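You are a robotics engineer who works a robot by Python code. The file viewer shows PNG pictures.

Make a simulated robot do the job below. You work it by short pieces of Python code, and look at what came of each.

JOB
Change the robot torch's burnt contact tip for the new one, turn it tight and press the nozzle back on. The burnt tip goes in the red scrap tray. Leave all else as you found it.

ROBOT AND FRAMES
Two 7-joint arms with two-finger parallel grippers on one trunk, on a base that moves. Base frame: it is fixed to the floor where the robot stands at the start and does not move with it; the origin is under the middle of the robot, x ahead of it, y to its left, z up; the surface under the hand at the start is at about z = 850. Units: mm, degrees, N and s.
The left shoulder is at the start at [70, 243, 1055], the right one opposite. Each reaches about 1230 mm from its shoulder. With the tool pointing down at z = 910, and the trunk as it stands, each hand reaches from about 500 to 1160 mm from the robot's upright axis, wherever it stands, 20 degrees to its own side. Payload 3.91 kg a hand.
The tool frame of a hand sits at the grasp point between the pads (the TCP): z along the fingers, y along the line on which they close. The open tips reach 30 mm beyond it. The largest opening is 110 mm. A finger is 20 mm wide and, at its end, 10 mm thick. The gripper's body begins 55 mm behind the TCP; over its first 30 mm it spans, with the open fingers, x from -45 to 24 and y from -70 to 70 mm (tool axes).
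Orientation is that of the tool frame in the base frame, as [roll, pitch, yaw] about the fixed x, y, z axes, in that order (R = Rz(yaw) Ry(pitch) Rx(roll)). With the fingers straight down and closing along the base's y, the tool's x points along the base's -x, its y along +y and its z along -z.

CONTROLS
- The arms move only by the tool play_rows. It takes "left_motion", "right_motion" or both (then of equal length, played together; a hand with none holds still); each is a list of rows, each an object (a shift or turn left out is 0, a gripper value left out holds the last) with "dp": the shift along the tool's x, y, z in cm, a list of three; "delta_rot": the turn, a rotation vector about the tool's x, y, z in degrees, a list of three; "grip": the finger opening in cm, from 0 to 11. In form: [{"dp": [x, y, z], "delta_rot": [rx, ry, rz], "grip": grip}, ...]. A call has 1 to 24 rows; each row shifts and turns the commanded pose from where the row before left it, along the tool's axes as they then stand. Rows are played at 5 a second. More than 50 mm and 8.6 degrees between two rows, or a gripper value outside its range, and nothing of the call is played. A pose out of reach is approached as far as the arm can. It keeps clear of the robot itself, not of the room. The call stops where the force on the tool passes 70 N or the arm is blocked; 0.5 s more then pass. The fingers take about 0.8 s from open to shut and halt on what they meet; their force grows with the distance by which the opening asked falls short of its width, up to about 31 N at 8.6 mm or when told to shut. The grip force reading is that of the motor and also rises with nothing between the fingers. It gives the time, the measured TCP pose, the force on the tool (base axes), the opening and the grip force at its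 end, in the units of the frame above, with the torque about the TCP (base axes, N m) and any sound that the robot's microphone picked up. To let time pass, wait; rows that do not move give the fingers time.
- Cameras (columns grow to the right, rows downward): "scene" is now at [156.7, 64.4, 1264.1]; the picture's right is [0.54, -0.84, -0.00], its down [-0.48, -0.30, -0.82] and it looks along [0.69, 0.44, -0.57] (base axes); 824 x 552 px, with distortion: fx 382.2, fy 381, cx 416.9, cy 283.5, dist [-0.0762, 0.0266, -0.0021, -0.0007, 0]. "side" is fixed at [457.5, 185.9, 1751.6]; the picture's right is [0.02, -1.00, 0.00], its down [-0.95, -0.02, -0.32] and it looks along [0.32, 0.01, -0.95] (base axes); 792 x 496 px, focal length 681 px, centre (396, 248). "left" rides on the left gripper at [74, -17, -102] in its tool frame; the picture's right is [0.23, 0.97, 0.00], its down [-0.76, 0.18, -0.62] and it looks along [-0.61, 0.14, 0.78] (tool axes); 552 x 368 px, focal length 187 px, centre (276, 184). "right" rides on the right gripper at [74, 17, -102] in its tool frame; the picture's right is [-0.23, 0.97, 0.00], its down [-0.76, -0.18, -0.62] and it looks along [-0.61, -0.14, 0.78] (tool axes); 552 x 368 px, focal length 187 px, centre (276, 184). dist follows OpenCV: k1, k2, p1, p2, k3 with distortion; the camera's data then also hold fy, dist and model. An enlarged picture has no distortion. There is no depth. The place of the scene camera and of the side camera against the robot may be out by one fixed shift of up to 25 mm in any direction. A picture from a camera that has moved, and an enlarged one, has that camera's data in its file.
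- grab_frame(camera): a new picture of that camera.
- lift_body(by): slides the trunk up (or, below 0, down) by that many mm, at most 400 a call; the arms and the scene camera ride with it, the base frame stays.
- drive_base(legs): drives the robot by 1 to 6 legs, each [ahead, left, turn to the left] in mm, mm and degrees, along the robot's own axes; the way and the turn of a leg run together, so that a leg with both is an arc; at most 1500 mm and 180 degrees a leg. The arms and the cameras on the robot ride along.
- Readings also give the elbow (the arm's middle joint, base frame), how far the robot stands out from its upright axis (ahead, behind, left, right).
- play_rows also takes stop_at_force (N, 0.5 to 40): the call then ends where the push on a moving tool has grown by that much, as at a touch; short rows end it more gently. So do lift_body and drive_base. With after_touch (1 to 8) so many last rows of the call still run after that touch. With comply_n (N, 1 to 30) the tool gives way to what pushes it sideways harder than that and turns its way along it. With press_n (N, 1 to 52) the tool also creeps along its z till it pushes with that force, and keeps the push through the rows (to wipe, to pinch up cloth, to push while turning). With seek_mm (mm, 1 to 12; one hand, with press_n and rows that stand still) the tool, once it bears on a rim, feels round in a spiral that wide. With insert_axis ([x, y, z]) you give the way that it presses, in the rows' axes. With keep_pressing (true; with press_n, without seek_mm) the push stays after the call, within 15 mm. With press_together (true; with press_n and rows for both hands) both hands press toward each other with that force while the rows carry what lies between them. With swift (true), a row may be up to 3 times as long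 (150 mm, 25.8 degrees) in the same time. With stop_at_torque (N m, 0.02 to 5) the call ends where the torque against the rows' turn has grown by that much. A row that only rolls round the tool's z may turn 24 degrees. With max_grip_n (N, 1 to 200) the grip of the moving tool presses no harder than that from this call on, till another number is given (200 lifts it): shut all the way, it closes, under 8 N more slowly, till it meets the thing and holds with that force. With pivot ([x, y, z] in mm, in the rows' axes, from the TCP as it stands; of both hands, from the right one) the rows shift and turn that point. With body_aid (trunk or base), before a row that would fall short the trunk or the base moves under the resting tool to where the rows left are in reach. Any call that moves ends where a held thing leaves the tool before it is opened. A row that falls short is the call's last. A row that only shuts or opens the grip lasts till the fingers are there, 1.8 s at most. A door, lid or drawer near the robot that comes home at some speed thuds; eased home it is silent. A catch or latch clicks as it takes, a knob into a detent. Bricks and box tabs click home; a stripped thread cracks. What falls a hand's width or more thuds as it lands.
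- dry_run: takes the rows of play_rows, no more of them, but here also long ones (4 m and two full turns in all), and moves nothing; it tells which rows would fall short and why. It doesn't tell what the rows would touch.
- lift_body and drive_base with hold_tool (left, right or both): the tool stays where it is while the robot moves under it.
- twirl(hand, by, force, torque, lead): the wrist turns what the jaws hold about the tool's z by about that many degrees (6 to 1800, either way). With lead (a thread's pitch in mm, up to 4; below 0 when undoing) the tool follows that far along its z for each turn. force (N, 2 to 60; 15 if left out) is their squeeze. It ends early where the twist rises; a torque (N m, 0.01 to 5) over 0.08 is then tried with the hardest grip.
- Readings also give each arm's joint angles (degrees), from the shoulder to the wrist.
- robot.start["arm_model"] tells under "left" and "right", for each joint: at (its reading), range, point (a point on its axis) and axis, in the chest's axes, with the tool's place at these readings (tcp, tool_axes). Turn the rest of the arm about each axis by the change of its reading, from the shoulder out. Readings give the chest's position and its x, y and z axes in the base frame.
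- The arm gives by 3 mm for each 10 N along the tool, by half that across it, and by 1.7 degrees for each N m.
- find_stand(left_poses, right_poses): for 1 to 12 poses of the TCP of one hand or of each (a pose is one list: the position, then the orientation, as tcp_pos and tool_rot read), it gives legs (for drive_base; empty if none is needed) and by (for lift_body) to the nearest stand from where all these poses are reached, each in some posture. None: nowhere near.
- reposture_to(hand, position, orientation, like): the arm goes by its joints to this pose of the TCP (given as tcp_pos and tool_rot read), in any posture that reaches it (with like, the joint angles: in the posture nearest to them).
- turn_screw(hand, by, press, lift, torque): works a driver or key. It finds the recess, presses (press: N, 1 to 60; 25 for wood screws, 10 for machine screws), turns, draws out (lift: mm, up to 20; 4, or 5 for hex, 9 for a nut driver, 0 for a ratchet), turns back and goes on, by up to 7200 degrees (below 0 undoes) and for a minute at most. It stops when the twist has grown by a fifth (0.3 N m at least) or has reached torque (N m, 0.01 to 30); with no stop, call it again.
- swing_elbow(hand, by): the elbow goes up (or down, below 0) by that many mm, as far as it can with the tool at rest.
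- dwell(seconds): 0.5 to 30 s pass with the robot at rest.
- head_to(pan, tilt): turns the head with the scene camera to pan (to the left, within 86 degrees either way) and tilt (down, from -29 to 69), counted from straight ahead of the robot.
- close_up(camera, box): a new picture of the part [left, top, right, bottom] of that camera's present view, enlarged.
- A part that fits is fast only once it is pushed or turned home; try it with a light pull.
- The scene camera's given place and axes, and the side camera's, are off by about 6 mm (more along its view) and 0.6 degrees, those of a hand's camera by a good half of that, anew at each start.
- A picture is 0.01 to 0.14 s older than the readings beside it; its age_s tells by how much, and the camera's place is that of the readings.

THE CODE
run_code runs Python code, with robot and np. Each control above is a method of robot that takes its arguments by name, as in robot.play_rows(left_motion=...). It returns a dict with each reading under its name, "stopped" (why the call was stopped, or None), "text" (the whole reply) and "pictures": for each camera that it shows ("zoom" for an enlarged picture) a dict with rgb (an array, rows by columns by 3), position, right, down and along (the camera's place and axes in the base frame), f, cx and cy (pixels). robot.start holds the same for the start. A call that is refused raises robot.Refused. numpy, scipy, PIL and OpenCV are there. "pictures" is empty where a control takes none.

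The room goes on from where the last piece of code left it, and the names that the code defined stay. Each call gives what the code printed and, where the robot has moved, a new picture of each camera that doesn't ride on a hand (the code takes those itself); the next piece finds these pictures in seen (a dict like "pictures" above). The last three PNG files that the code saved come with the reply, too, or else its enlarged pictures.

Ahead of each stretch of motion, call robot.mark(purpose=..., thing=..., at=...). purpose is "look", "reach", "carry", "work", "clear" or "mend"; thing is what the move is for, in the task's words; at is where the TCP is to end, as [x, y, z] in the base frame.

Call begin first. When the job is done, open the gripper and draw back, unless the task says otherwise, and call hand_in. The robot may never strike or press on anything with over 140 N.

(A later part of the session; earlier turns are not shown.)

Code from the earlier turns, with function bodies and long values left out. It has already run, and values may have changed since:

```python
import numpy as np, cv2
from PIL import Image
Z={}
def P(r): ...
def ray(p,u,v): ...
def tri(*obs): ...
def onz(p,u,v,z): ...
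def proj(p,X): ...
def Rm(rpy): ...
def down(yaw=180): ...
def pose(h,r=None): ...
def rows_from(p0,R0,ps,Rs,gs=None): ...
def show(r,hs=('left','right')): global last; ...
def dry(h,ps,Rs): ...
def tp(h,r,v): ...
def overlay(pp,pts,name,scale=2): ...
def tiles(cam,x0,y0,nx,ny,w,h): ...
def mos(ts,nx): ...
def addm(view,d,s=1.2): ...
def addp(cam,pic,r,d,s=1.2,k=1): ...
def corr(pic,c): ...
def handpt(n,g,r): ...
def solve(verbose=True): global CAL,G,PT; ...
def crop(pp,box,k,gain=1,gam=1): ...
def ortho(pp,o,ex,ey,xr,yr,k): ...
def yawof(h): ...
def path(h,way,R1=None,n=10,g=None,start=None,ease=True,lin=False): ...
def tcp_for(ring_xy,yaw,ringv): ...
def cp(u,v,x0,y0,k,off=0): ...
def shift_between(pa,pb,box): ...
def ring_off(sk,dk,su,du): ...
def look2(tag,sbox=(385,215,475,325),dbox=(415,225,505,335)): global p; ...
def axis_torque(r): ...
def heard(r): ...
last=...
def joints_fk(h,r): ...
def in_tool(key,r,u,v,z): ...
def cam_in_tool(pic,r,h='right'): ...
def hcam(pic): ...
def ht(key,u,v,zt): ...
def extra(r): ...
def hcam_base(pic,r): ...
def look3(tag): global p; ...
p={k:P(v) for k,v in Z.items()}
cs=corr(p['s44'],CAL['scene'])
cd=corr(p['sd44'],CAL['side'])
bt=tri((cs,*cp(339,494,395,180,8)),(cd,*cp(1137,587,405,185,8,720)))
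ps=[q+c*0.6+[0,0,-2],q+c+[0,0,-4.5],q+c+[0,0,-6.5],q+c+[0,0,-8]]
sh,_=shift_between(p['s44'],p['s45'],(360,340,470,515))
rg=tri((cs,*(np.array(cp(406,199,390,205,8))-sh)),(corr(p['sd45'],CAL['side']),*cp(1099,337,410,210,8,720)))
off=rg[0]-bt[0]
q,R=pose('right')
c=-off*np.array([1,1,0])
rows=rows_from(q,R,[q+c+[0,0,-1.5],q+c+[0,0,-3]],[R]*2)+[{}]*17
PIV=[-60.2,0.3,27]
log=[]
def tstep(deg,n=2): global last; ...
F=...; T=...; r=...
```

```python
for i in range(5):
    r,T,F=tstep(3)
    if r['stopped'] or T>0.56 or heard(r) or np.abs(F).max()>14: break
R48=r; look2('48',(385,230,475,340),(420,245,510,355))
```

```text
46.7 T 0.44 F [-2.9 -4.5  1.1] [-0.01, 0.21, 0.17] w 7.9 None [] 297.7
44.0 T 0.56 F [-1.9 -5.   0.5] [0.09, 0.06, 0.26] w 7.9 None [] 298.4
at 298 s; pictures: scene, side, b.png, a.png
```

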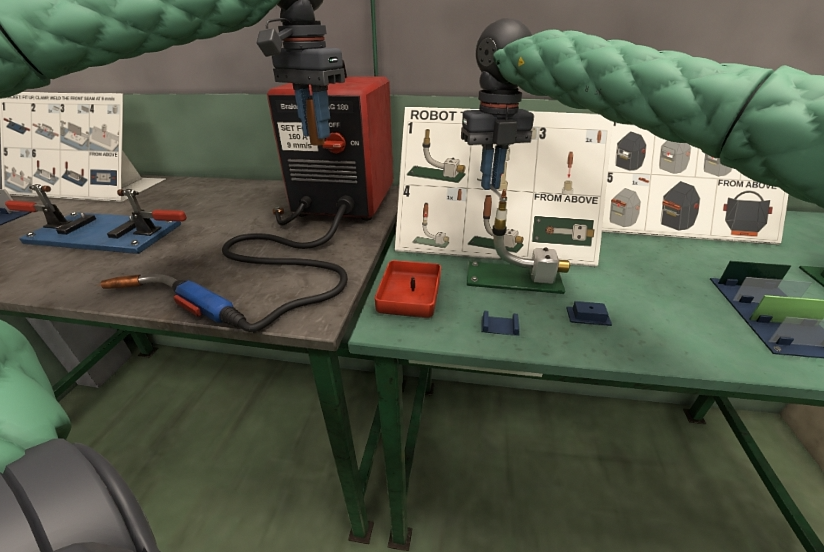

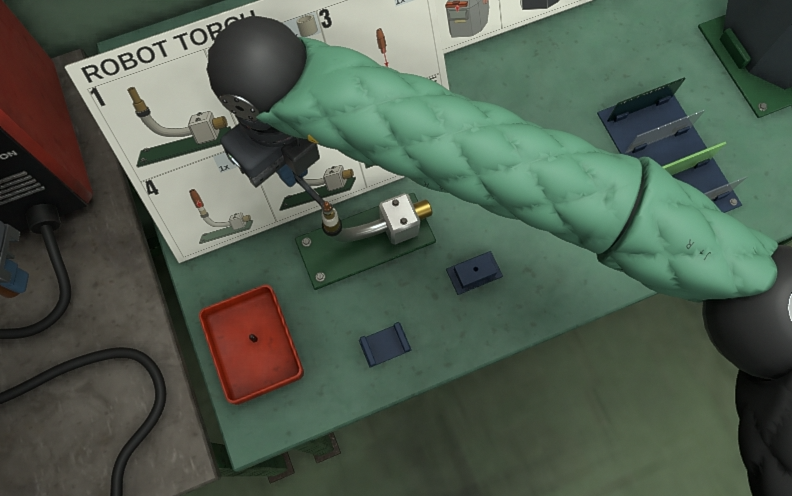

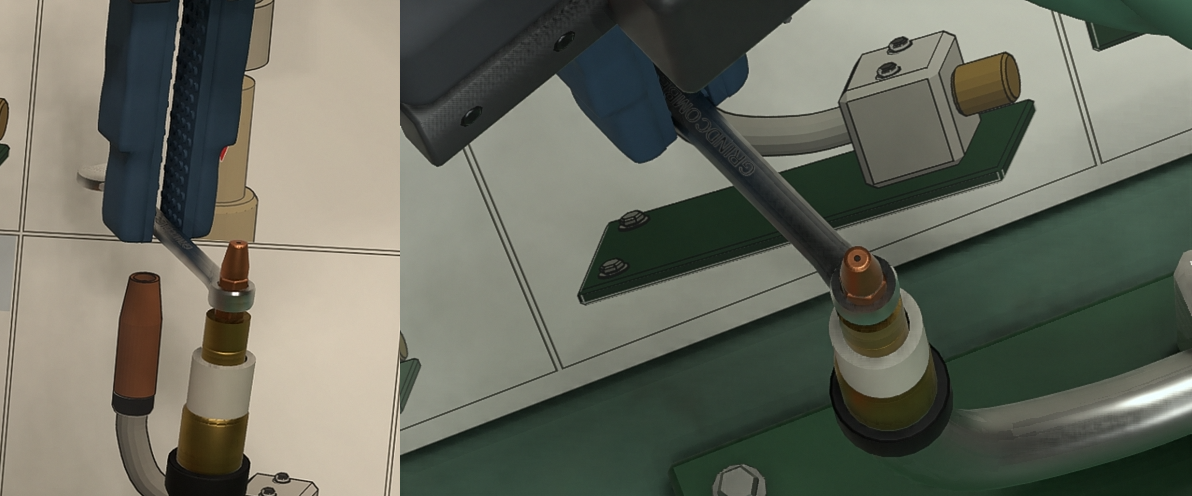

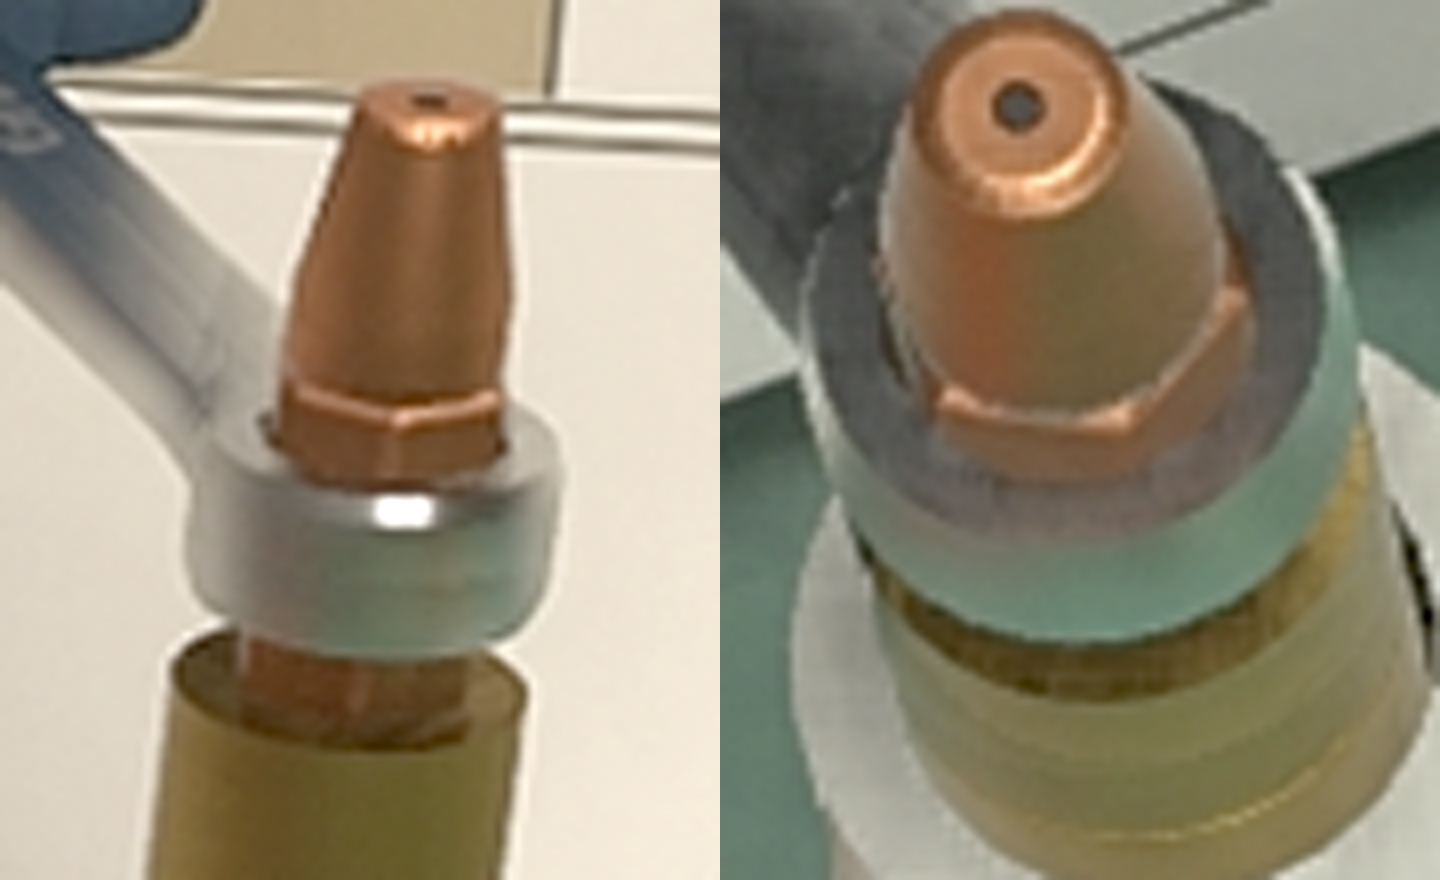

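```python
r,T,F=tstep(4,3)
R49=r; look2('49',(385,230,475,340),(420,245,510,355))
```

```text
40.9 T 1.23 F [ -0.4 -10.    1.1] [0.22, 0.17, 0.63] w 8.4 None [] 299.3
at 299 s; pictures: scene, side, b.png, a.png
```

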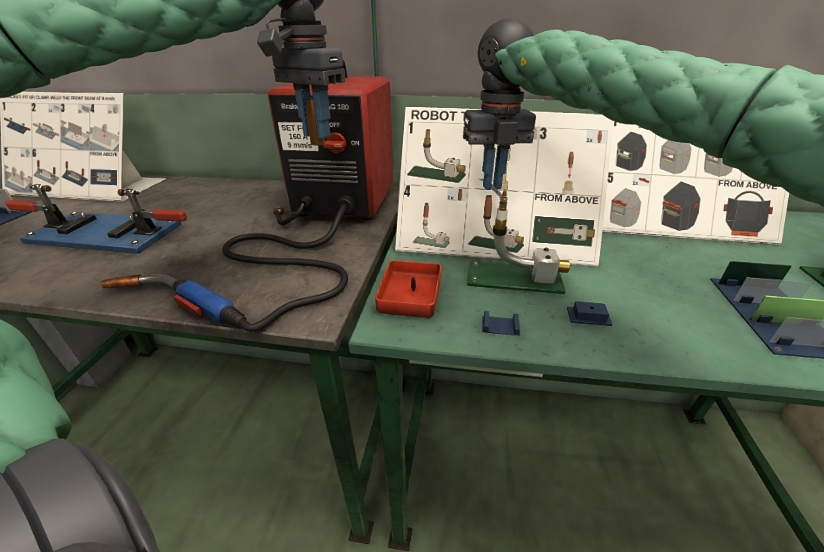

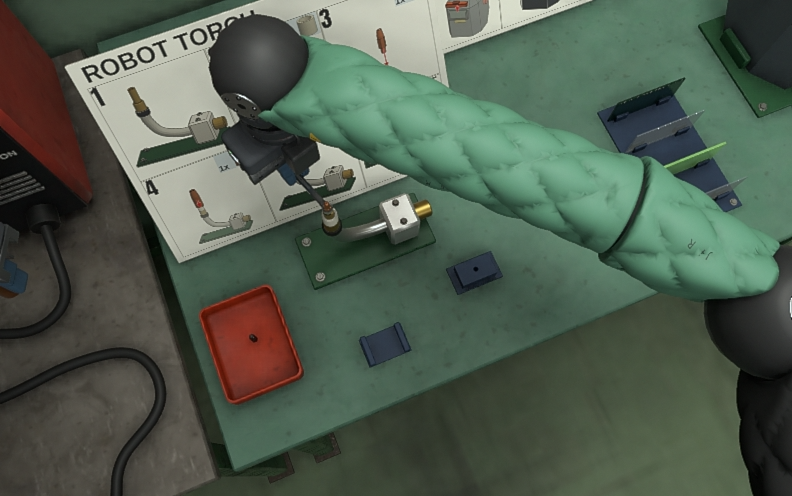

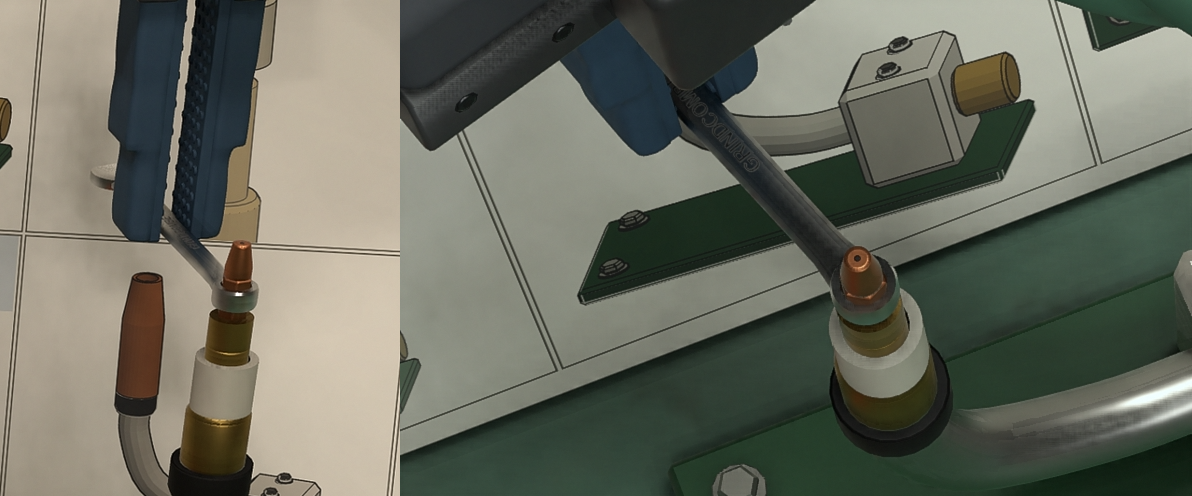

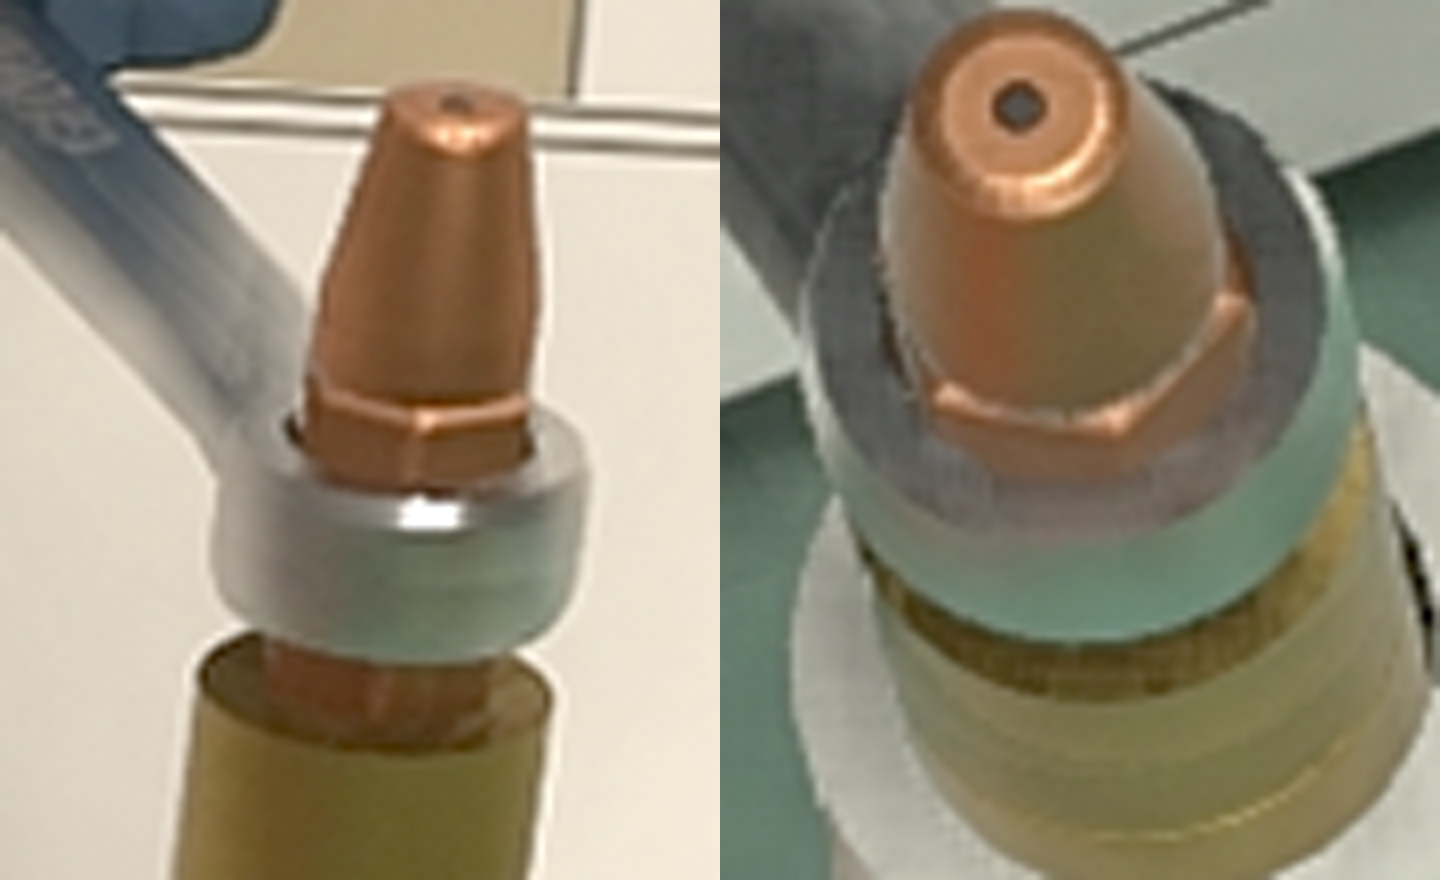

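```python
robot.mark(purpose='clear',thing='8 mm spanner',at=[*tcp_for([752.6,269.1],50,np.array(PIV)),1063])
r,T,F=tstep(-9,3)
rows=[{'dp':[F[0]*0.015,F[1]*0.015,-0.1]}]+[{'dp':[0,0,-z]} for z in (0.2,0.3,0.4,0.5,0.55,0.55)]
if abs(T)<0.12:
    r=robot.play_rows(right_motion=rows,stop_at_force=6); show(r,['right']); print(heard(r))
R50=r; Z['r50']=robot.close_up(camera='right',box=[230,120,322,181]); look2('50',(385,200,475,340),(420,205,510,345))
Image.fromarray(np.hstack([p['r43']['rgb'],p['r50']['rgb']])).save('c.png')
```

```text
48.1 T 0.06 F [ 0.7 -2.2  1.8] [0.09, 0.0, -0.07] w 8.0 None [] 300.3
stopped: stopped in row 5 (right hand): the force on the tool changed by as much as was asked; the commanded pose now lies on the row's line, as far along as the tool got clock 301.7
right [790.0, 314.4, 1040.7] [179.8, -0.4, 48.4] F [1.1, 0.2, 0.0] T [-0.06, 0.0, 0.13] w 8.0 gf 30.7 q [101.9, -5.7, -85.6, 65.4, -81.2, 97.2, 23.6]
[]
at 302 s; pictures: scene, side, b.png, a.png, c.png
```

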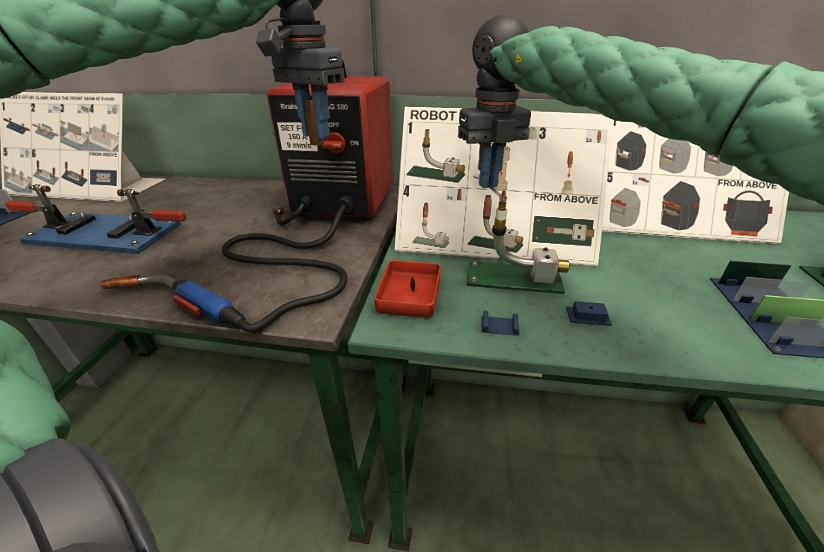

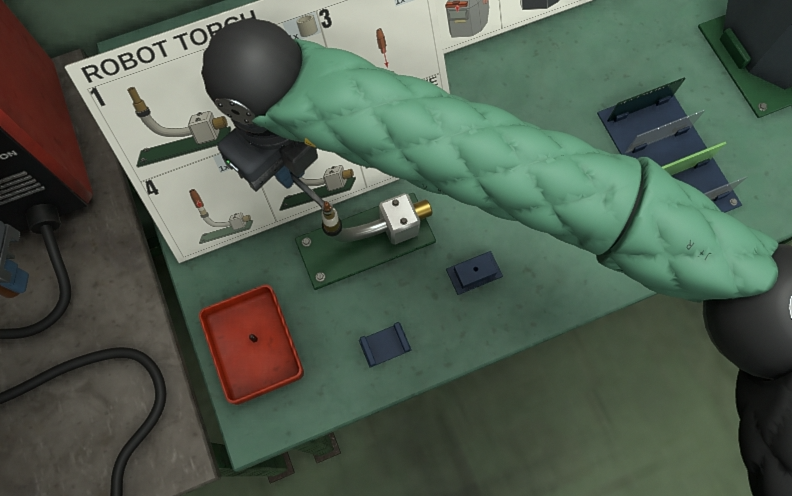

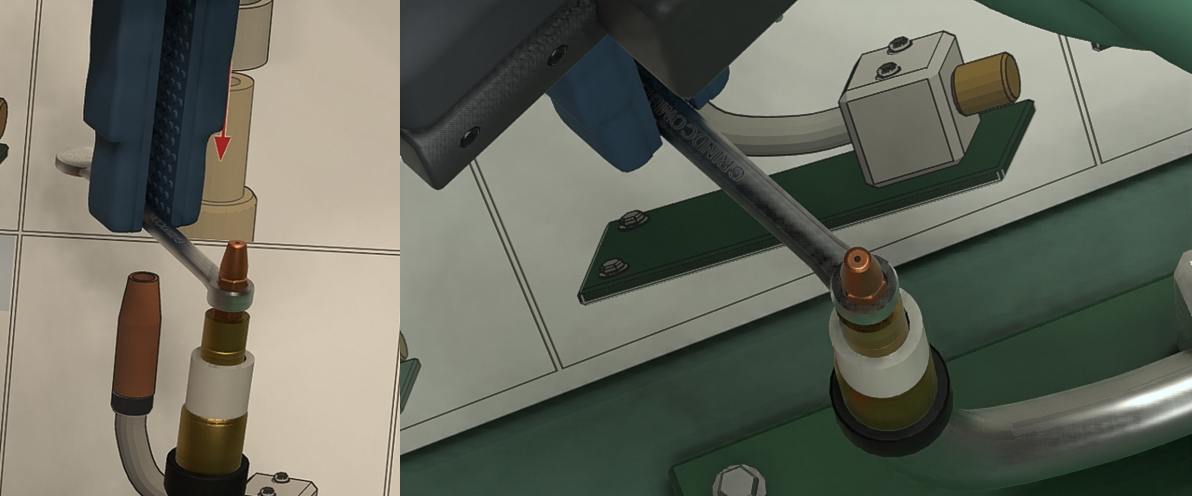

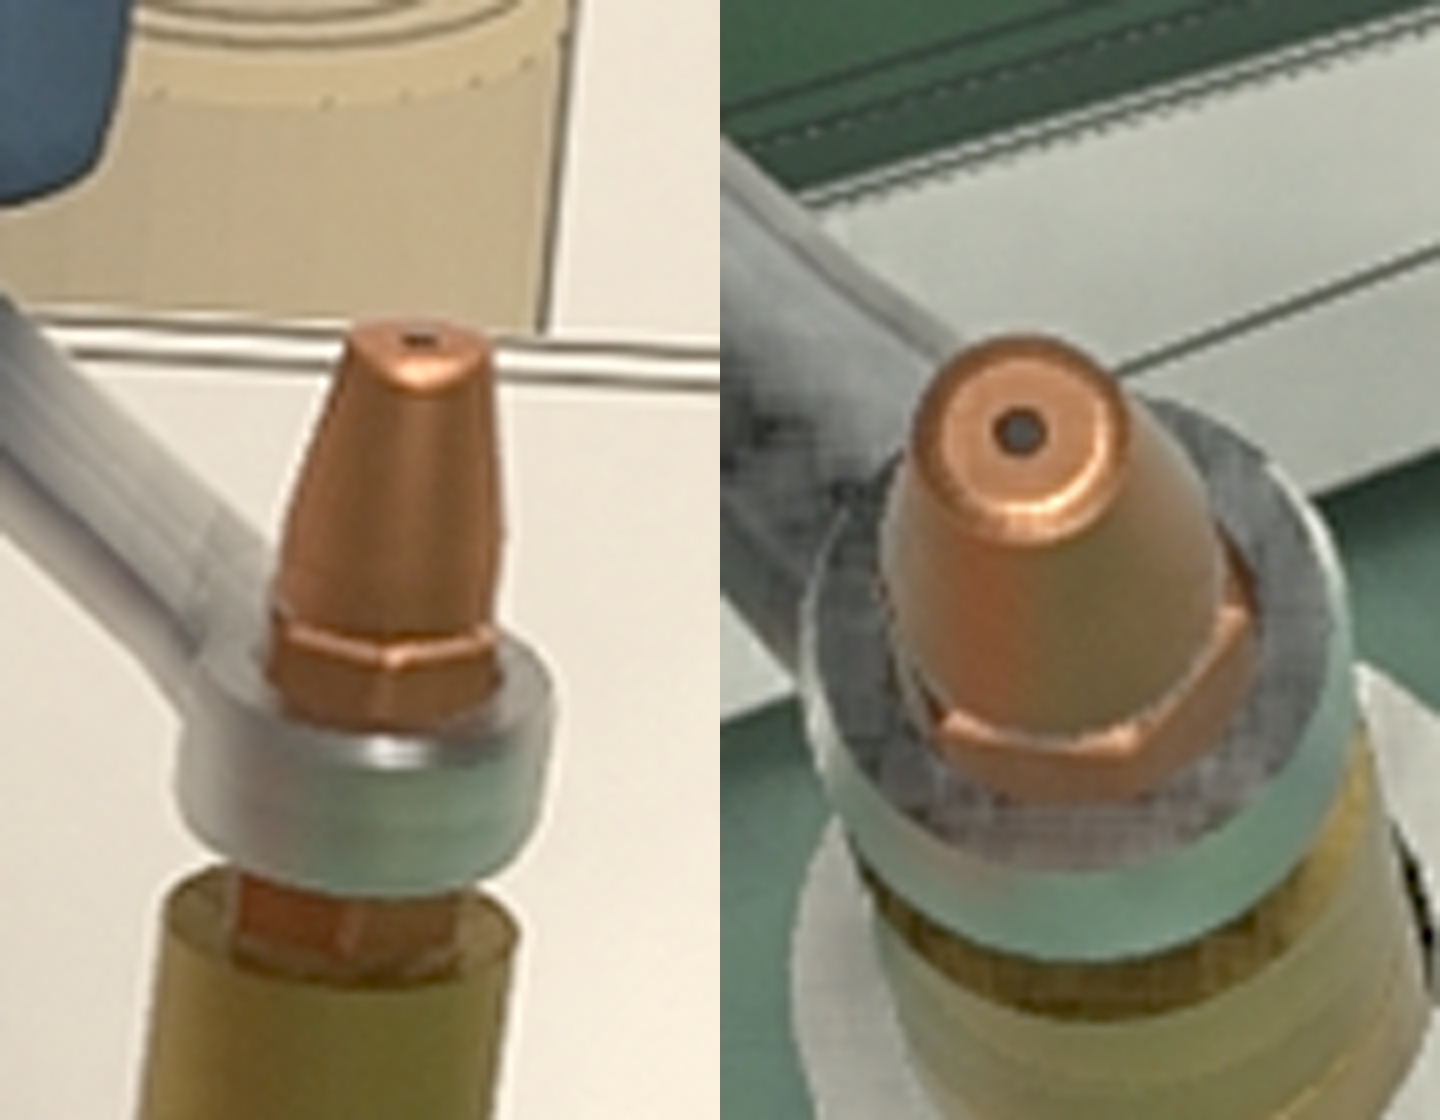

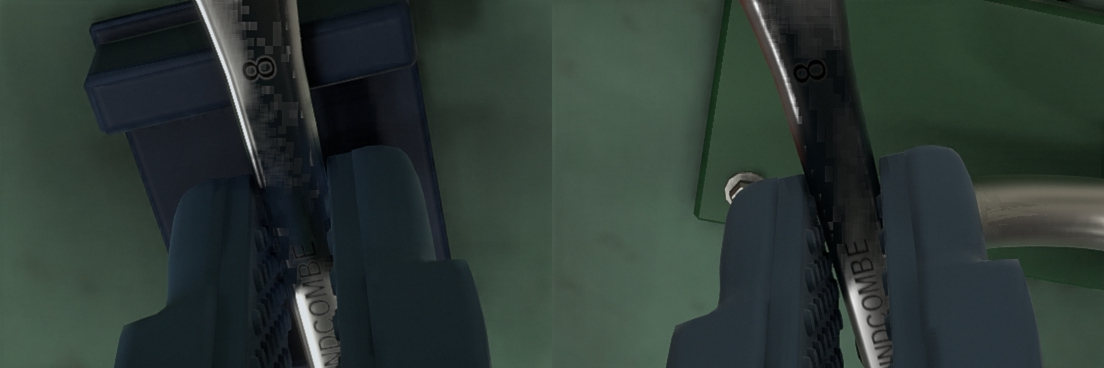

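```python
robot.mark(purpose='mend',thing='8 mm spanner',at=[*tcp_for([752.6,269.1],52,np.array(PIV)),1037.5])
PIV2=[-60.0,0.3,30.5]
r=robot.play_rows(right_motion=[{'delta_rot':[0,-1.1,-1.2]}]*3+[{},{},{}],pivot=PIV2,stop_at_force=8); show(r,['right'])
T,F=axis_torque(r); print('T',T,'F',F,'mean',r.get('right_mean force'))
R51=r; Z['r51']=robot.close_up(camera='right',box=[230,120,322,181]); look2('51',(385,230,475,340),(420,245,510,355))
```

```text
stopped: None clock 303.1
right [788.9, 318.1, 1038.4] [179.9, 3.2, 52.4] F [-0.1, -1.0, -0.1] T [-0.05, 0.0, 0.06] w 8.0 gf 30.9 q [101.8, -7.5, -85.9, 62.5, -79.9, 100.2, 18.7]
T 0.027584711734648576 F [-0.84639151  0.530658    0.1484032 ] mean [-0.05, -1.32, 0.24]
at 303 s; pictures: scene, side, b.png, a.png
```

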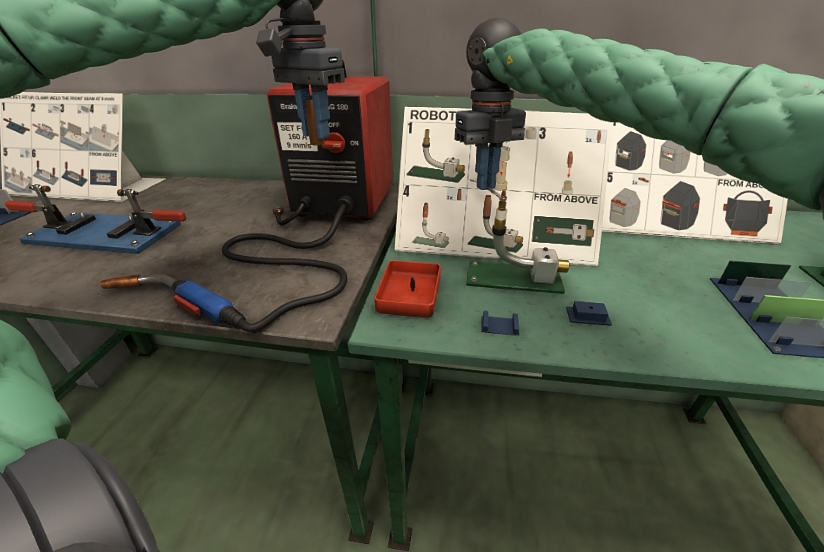

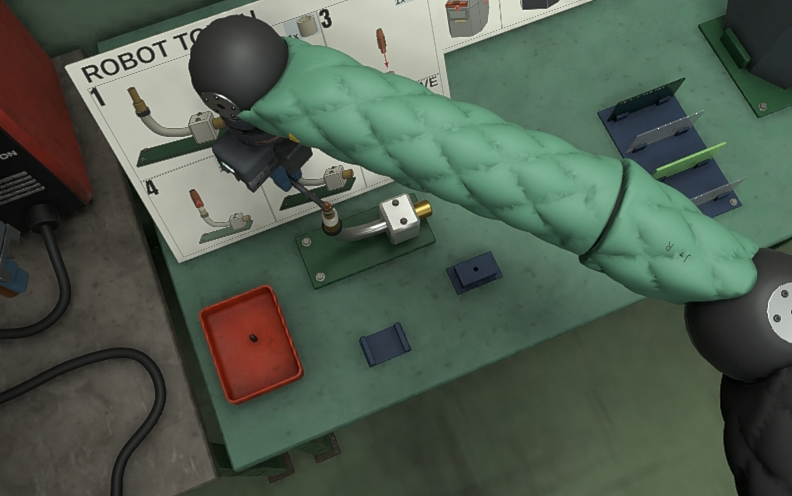

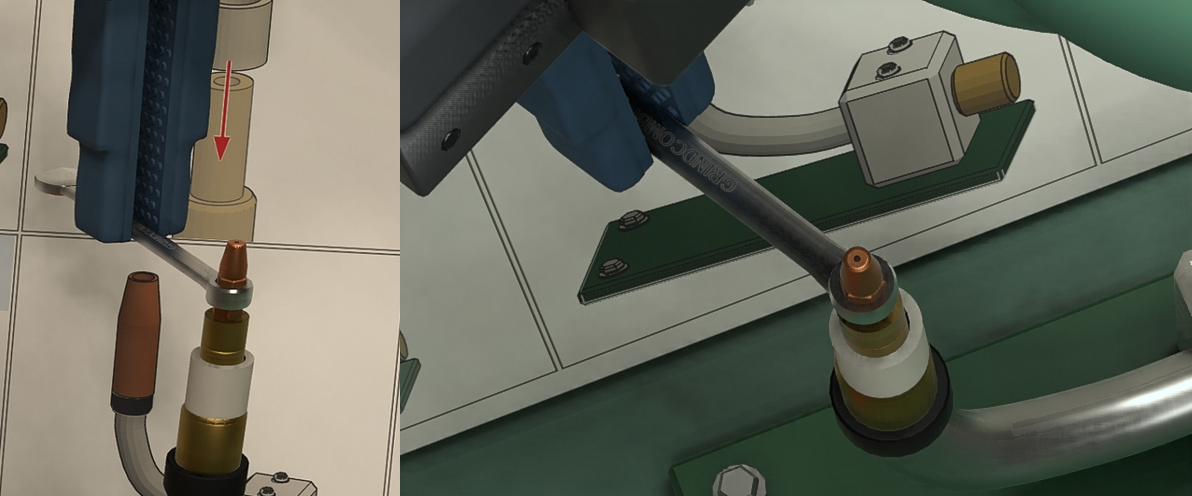

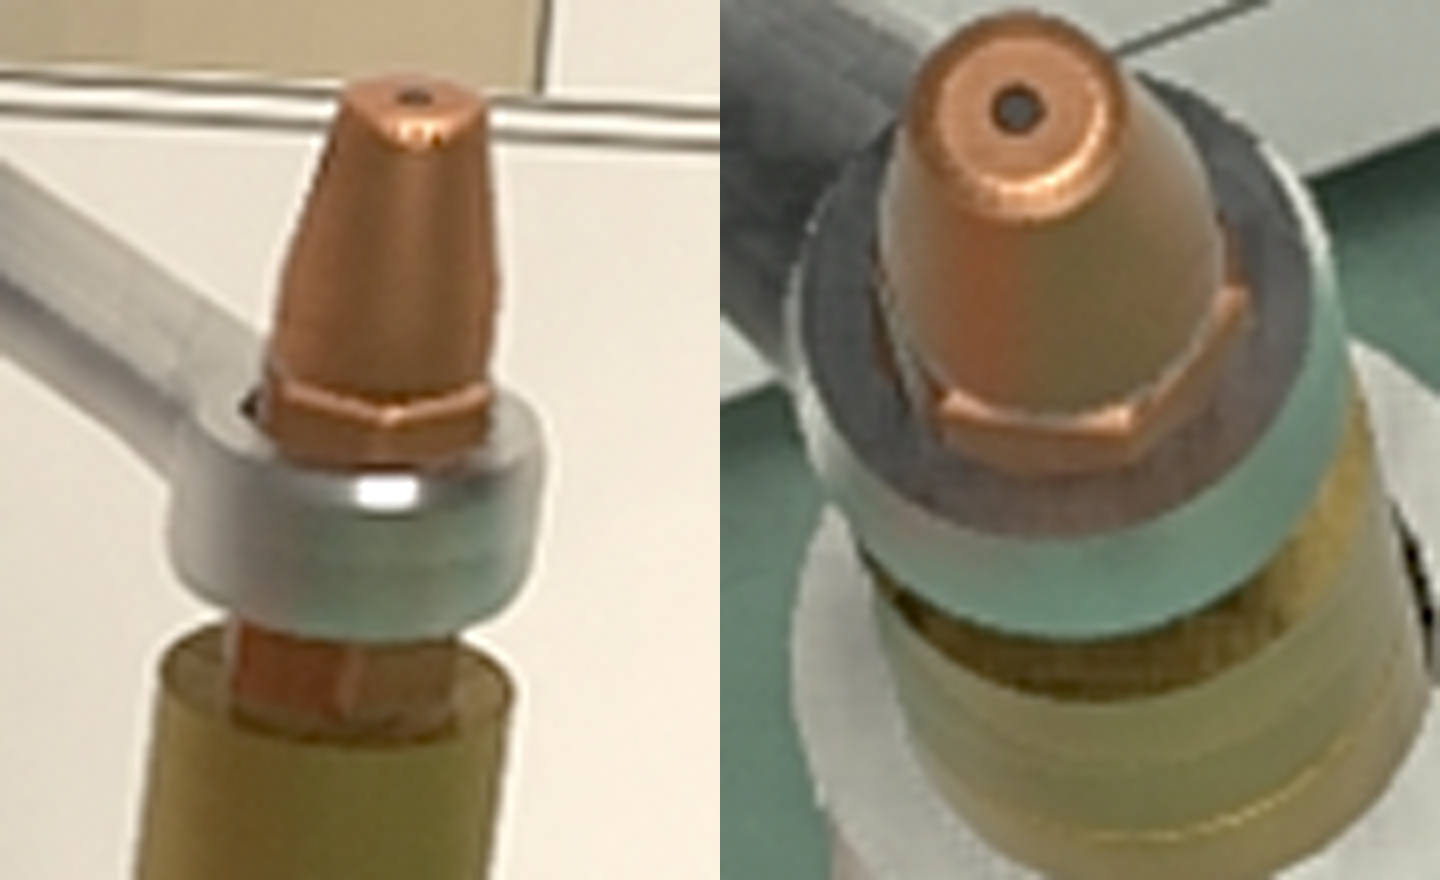

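```python
robot.mark(purpose='clear',thing='8 mm spanner',at=[789,318,1063])
q,R=pose('right')
ps=[q+[0,-0.3,z] for z in (0.8,2,3.5,5.5,8,11,15,20,25)]
r=robot.play_rows(right_motion=rows_from(q,R,ps,[R]*len(ps)),stop_at_force=4); show(r,['right']); print(heard(r))
R52=r; Z['r52']=robot.close_up(camera='right',box=[230,120,322,181]); look2('52',(385,200,475,340),(420,205,510,345))
```

```text
stopped: stopped in row 7 (right hand): the force on the tool changed by as much as was asked; the commanded pose now lies on the row's line, as far along as the tool got clock 305.0
right [789.7, 319.1, 1045.7] [179.9, 3.2, 52.5] F [0.3, -0.5, -0.4] T [-0.06, 0.0, 0.05] w 8.0 gf 31.1 q [102.3, -7.6, -85.7, 62.2, -79.7, 100.6, 18.6]
[]
at 305 s; pictures: scene, side, b.png, a.png
```

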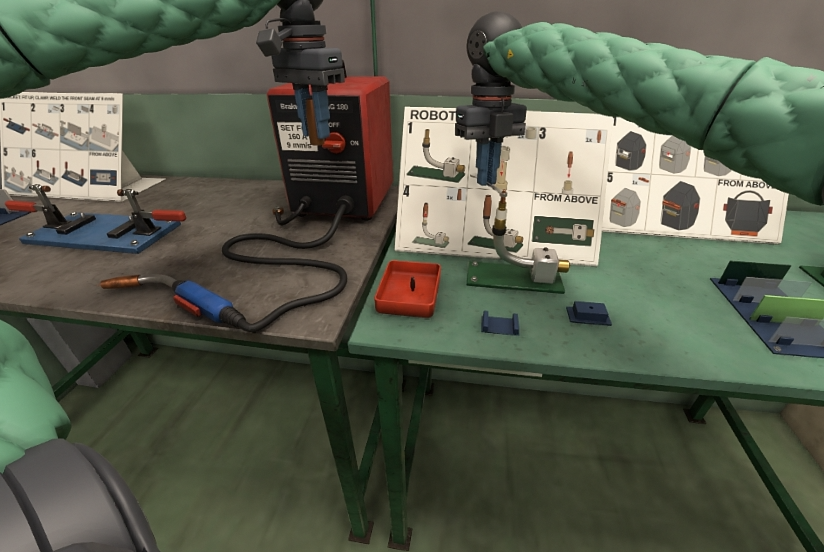

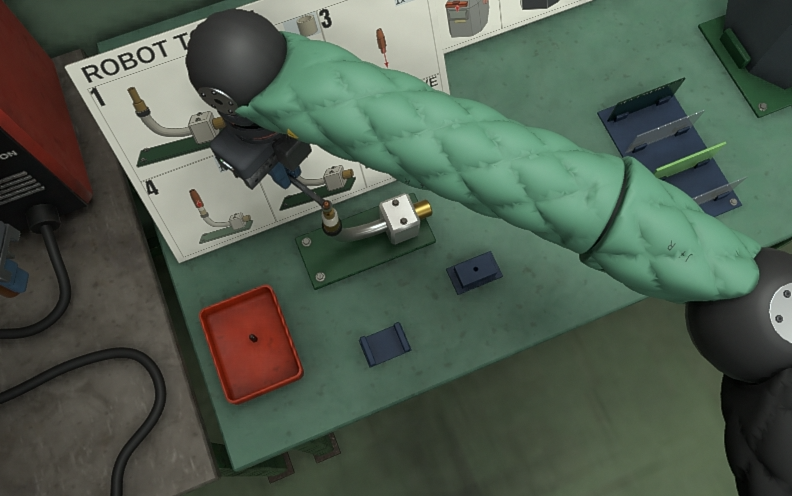

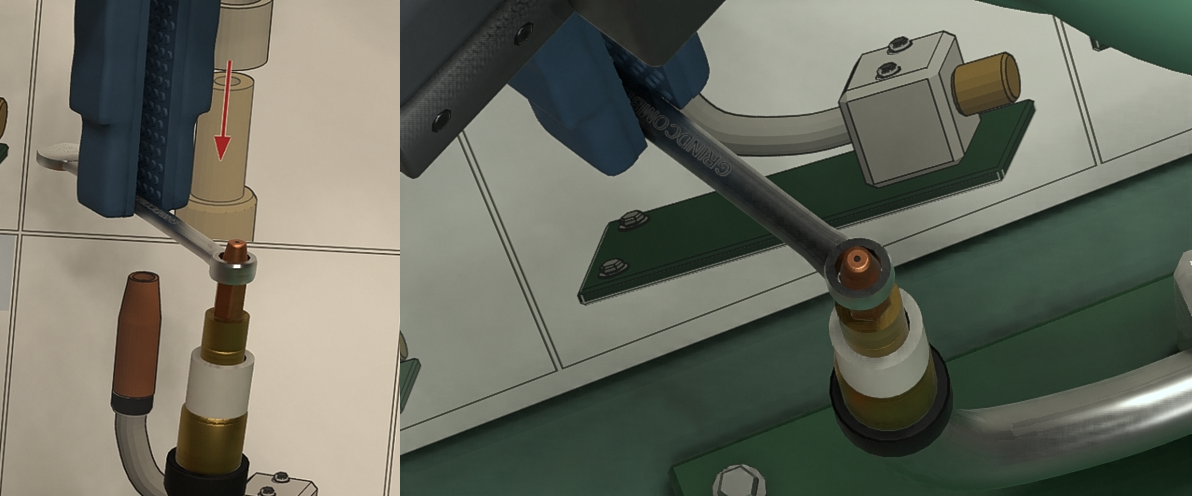

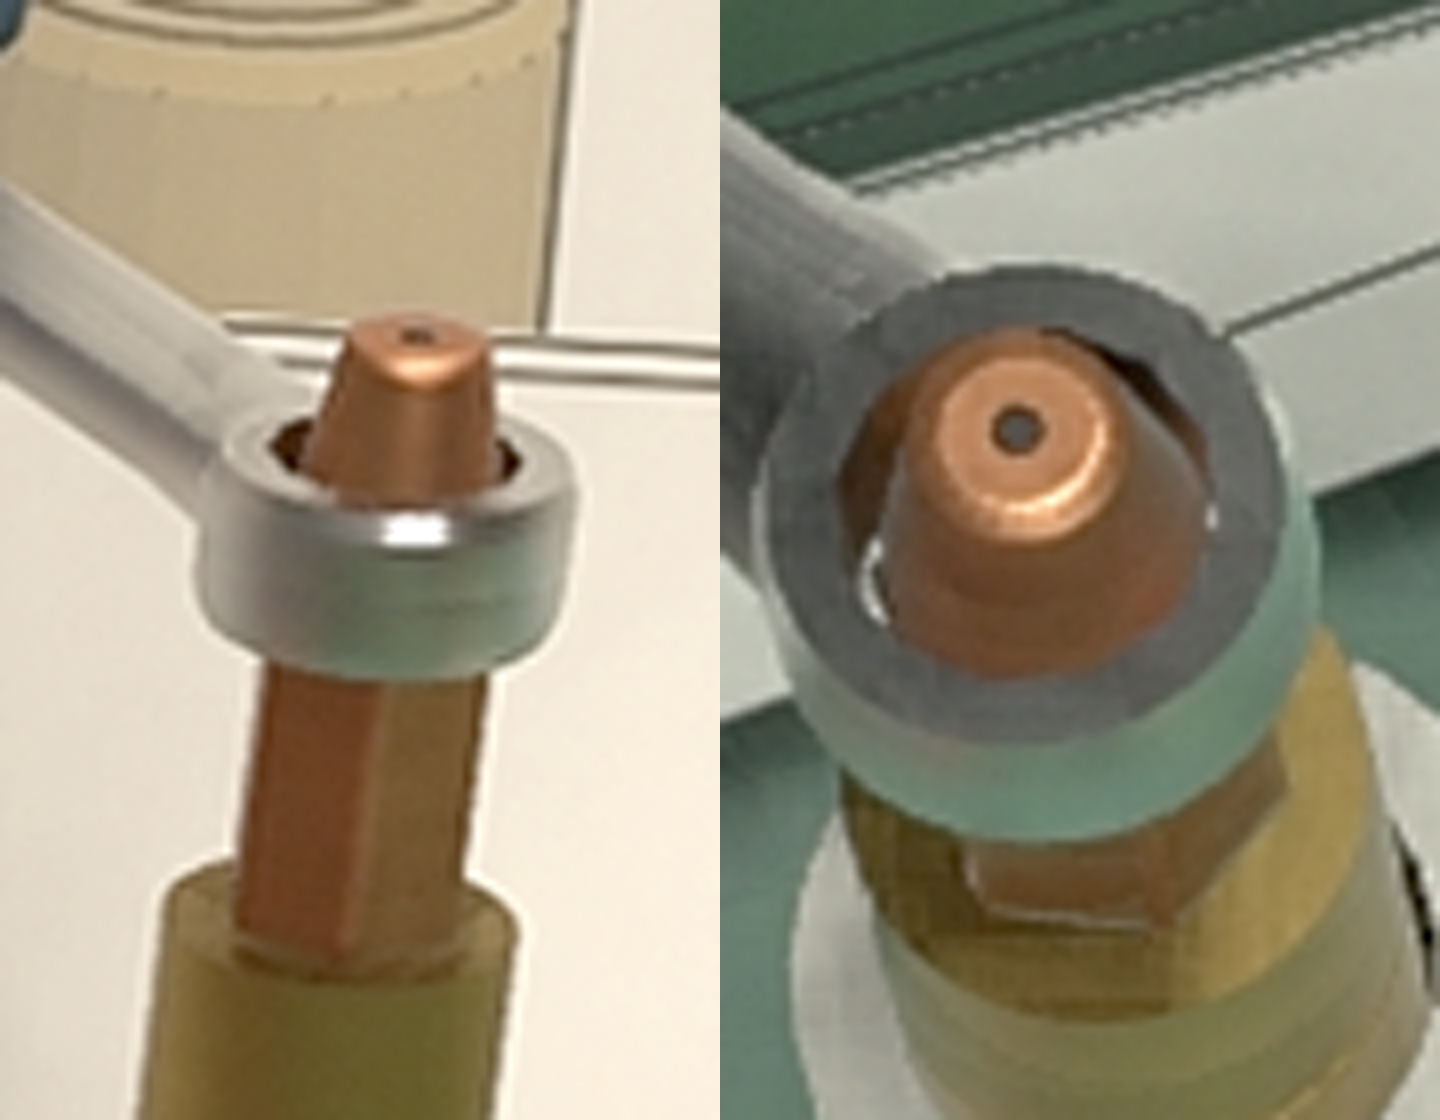

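```python
q,R=pose('right')
ps=[q+[-0.15,-0.3,z] for z in (1,2.3,4,6,9,13,17.5)]
r=robot.play_rows(right_motion=rows_from(q,R,ps,[R]*len(ps)),stop_at_force=5); show(r,['right']); print(heard(r))
R53=r; Z['r53']=robot.close_up(camera='right',box=[230,120,322,181]); look2('53',(385,180,475,340),(415,185,505,345))
Image.fromarray(np.hstack([p['r43']['rgb'],p['r53']['rgb']])).save('c.png')
```

```text
stopped: None clock 307.1
right [789.2, 317.4, 1062.3] [-179.9, 3.3, 52.3] F [0.0, -0.5, 0.0] T [0.02, -0.02, 0.03] w 8.0 gf 30.5 q [103.2, -7.6, -85.1, 61.6, -79.1, 101.4, 18.4]
[]
at 307 s; pictures: scene, side, b.png, a.png, c.png
```

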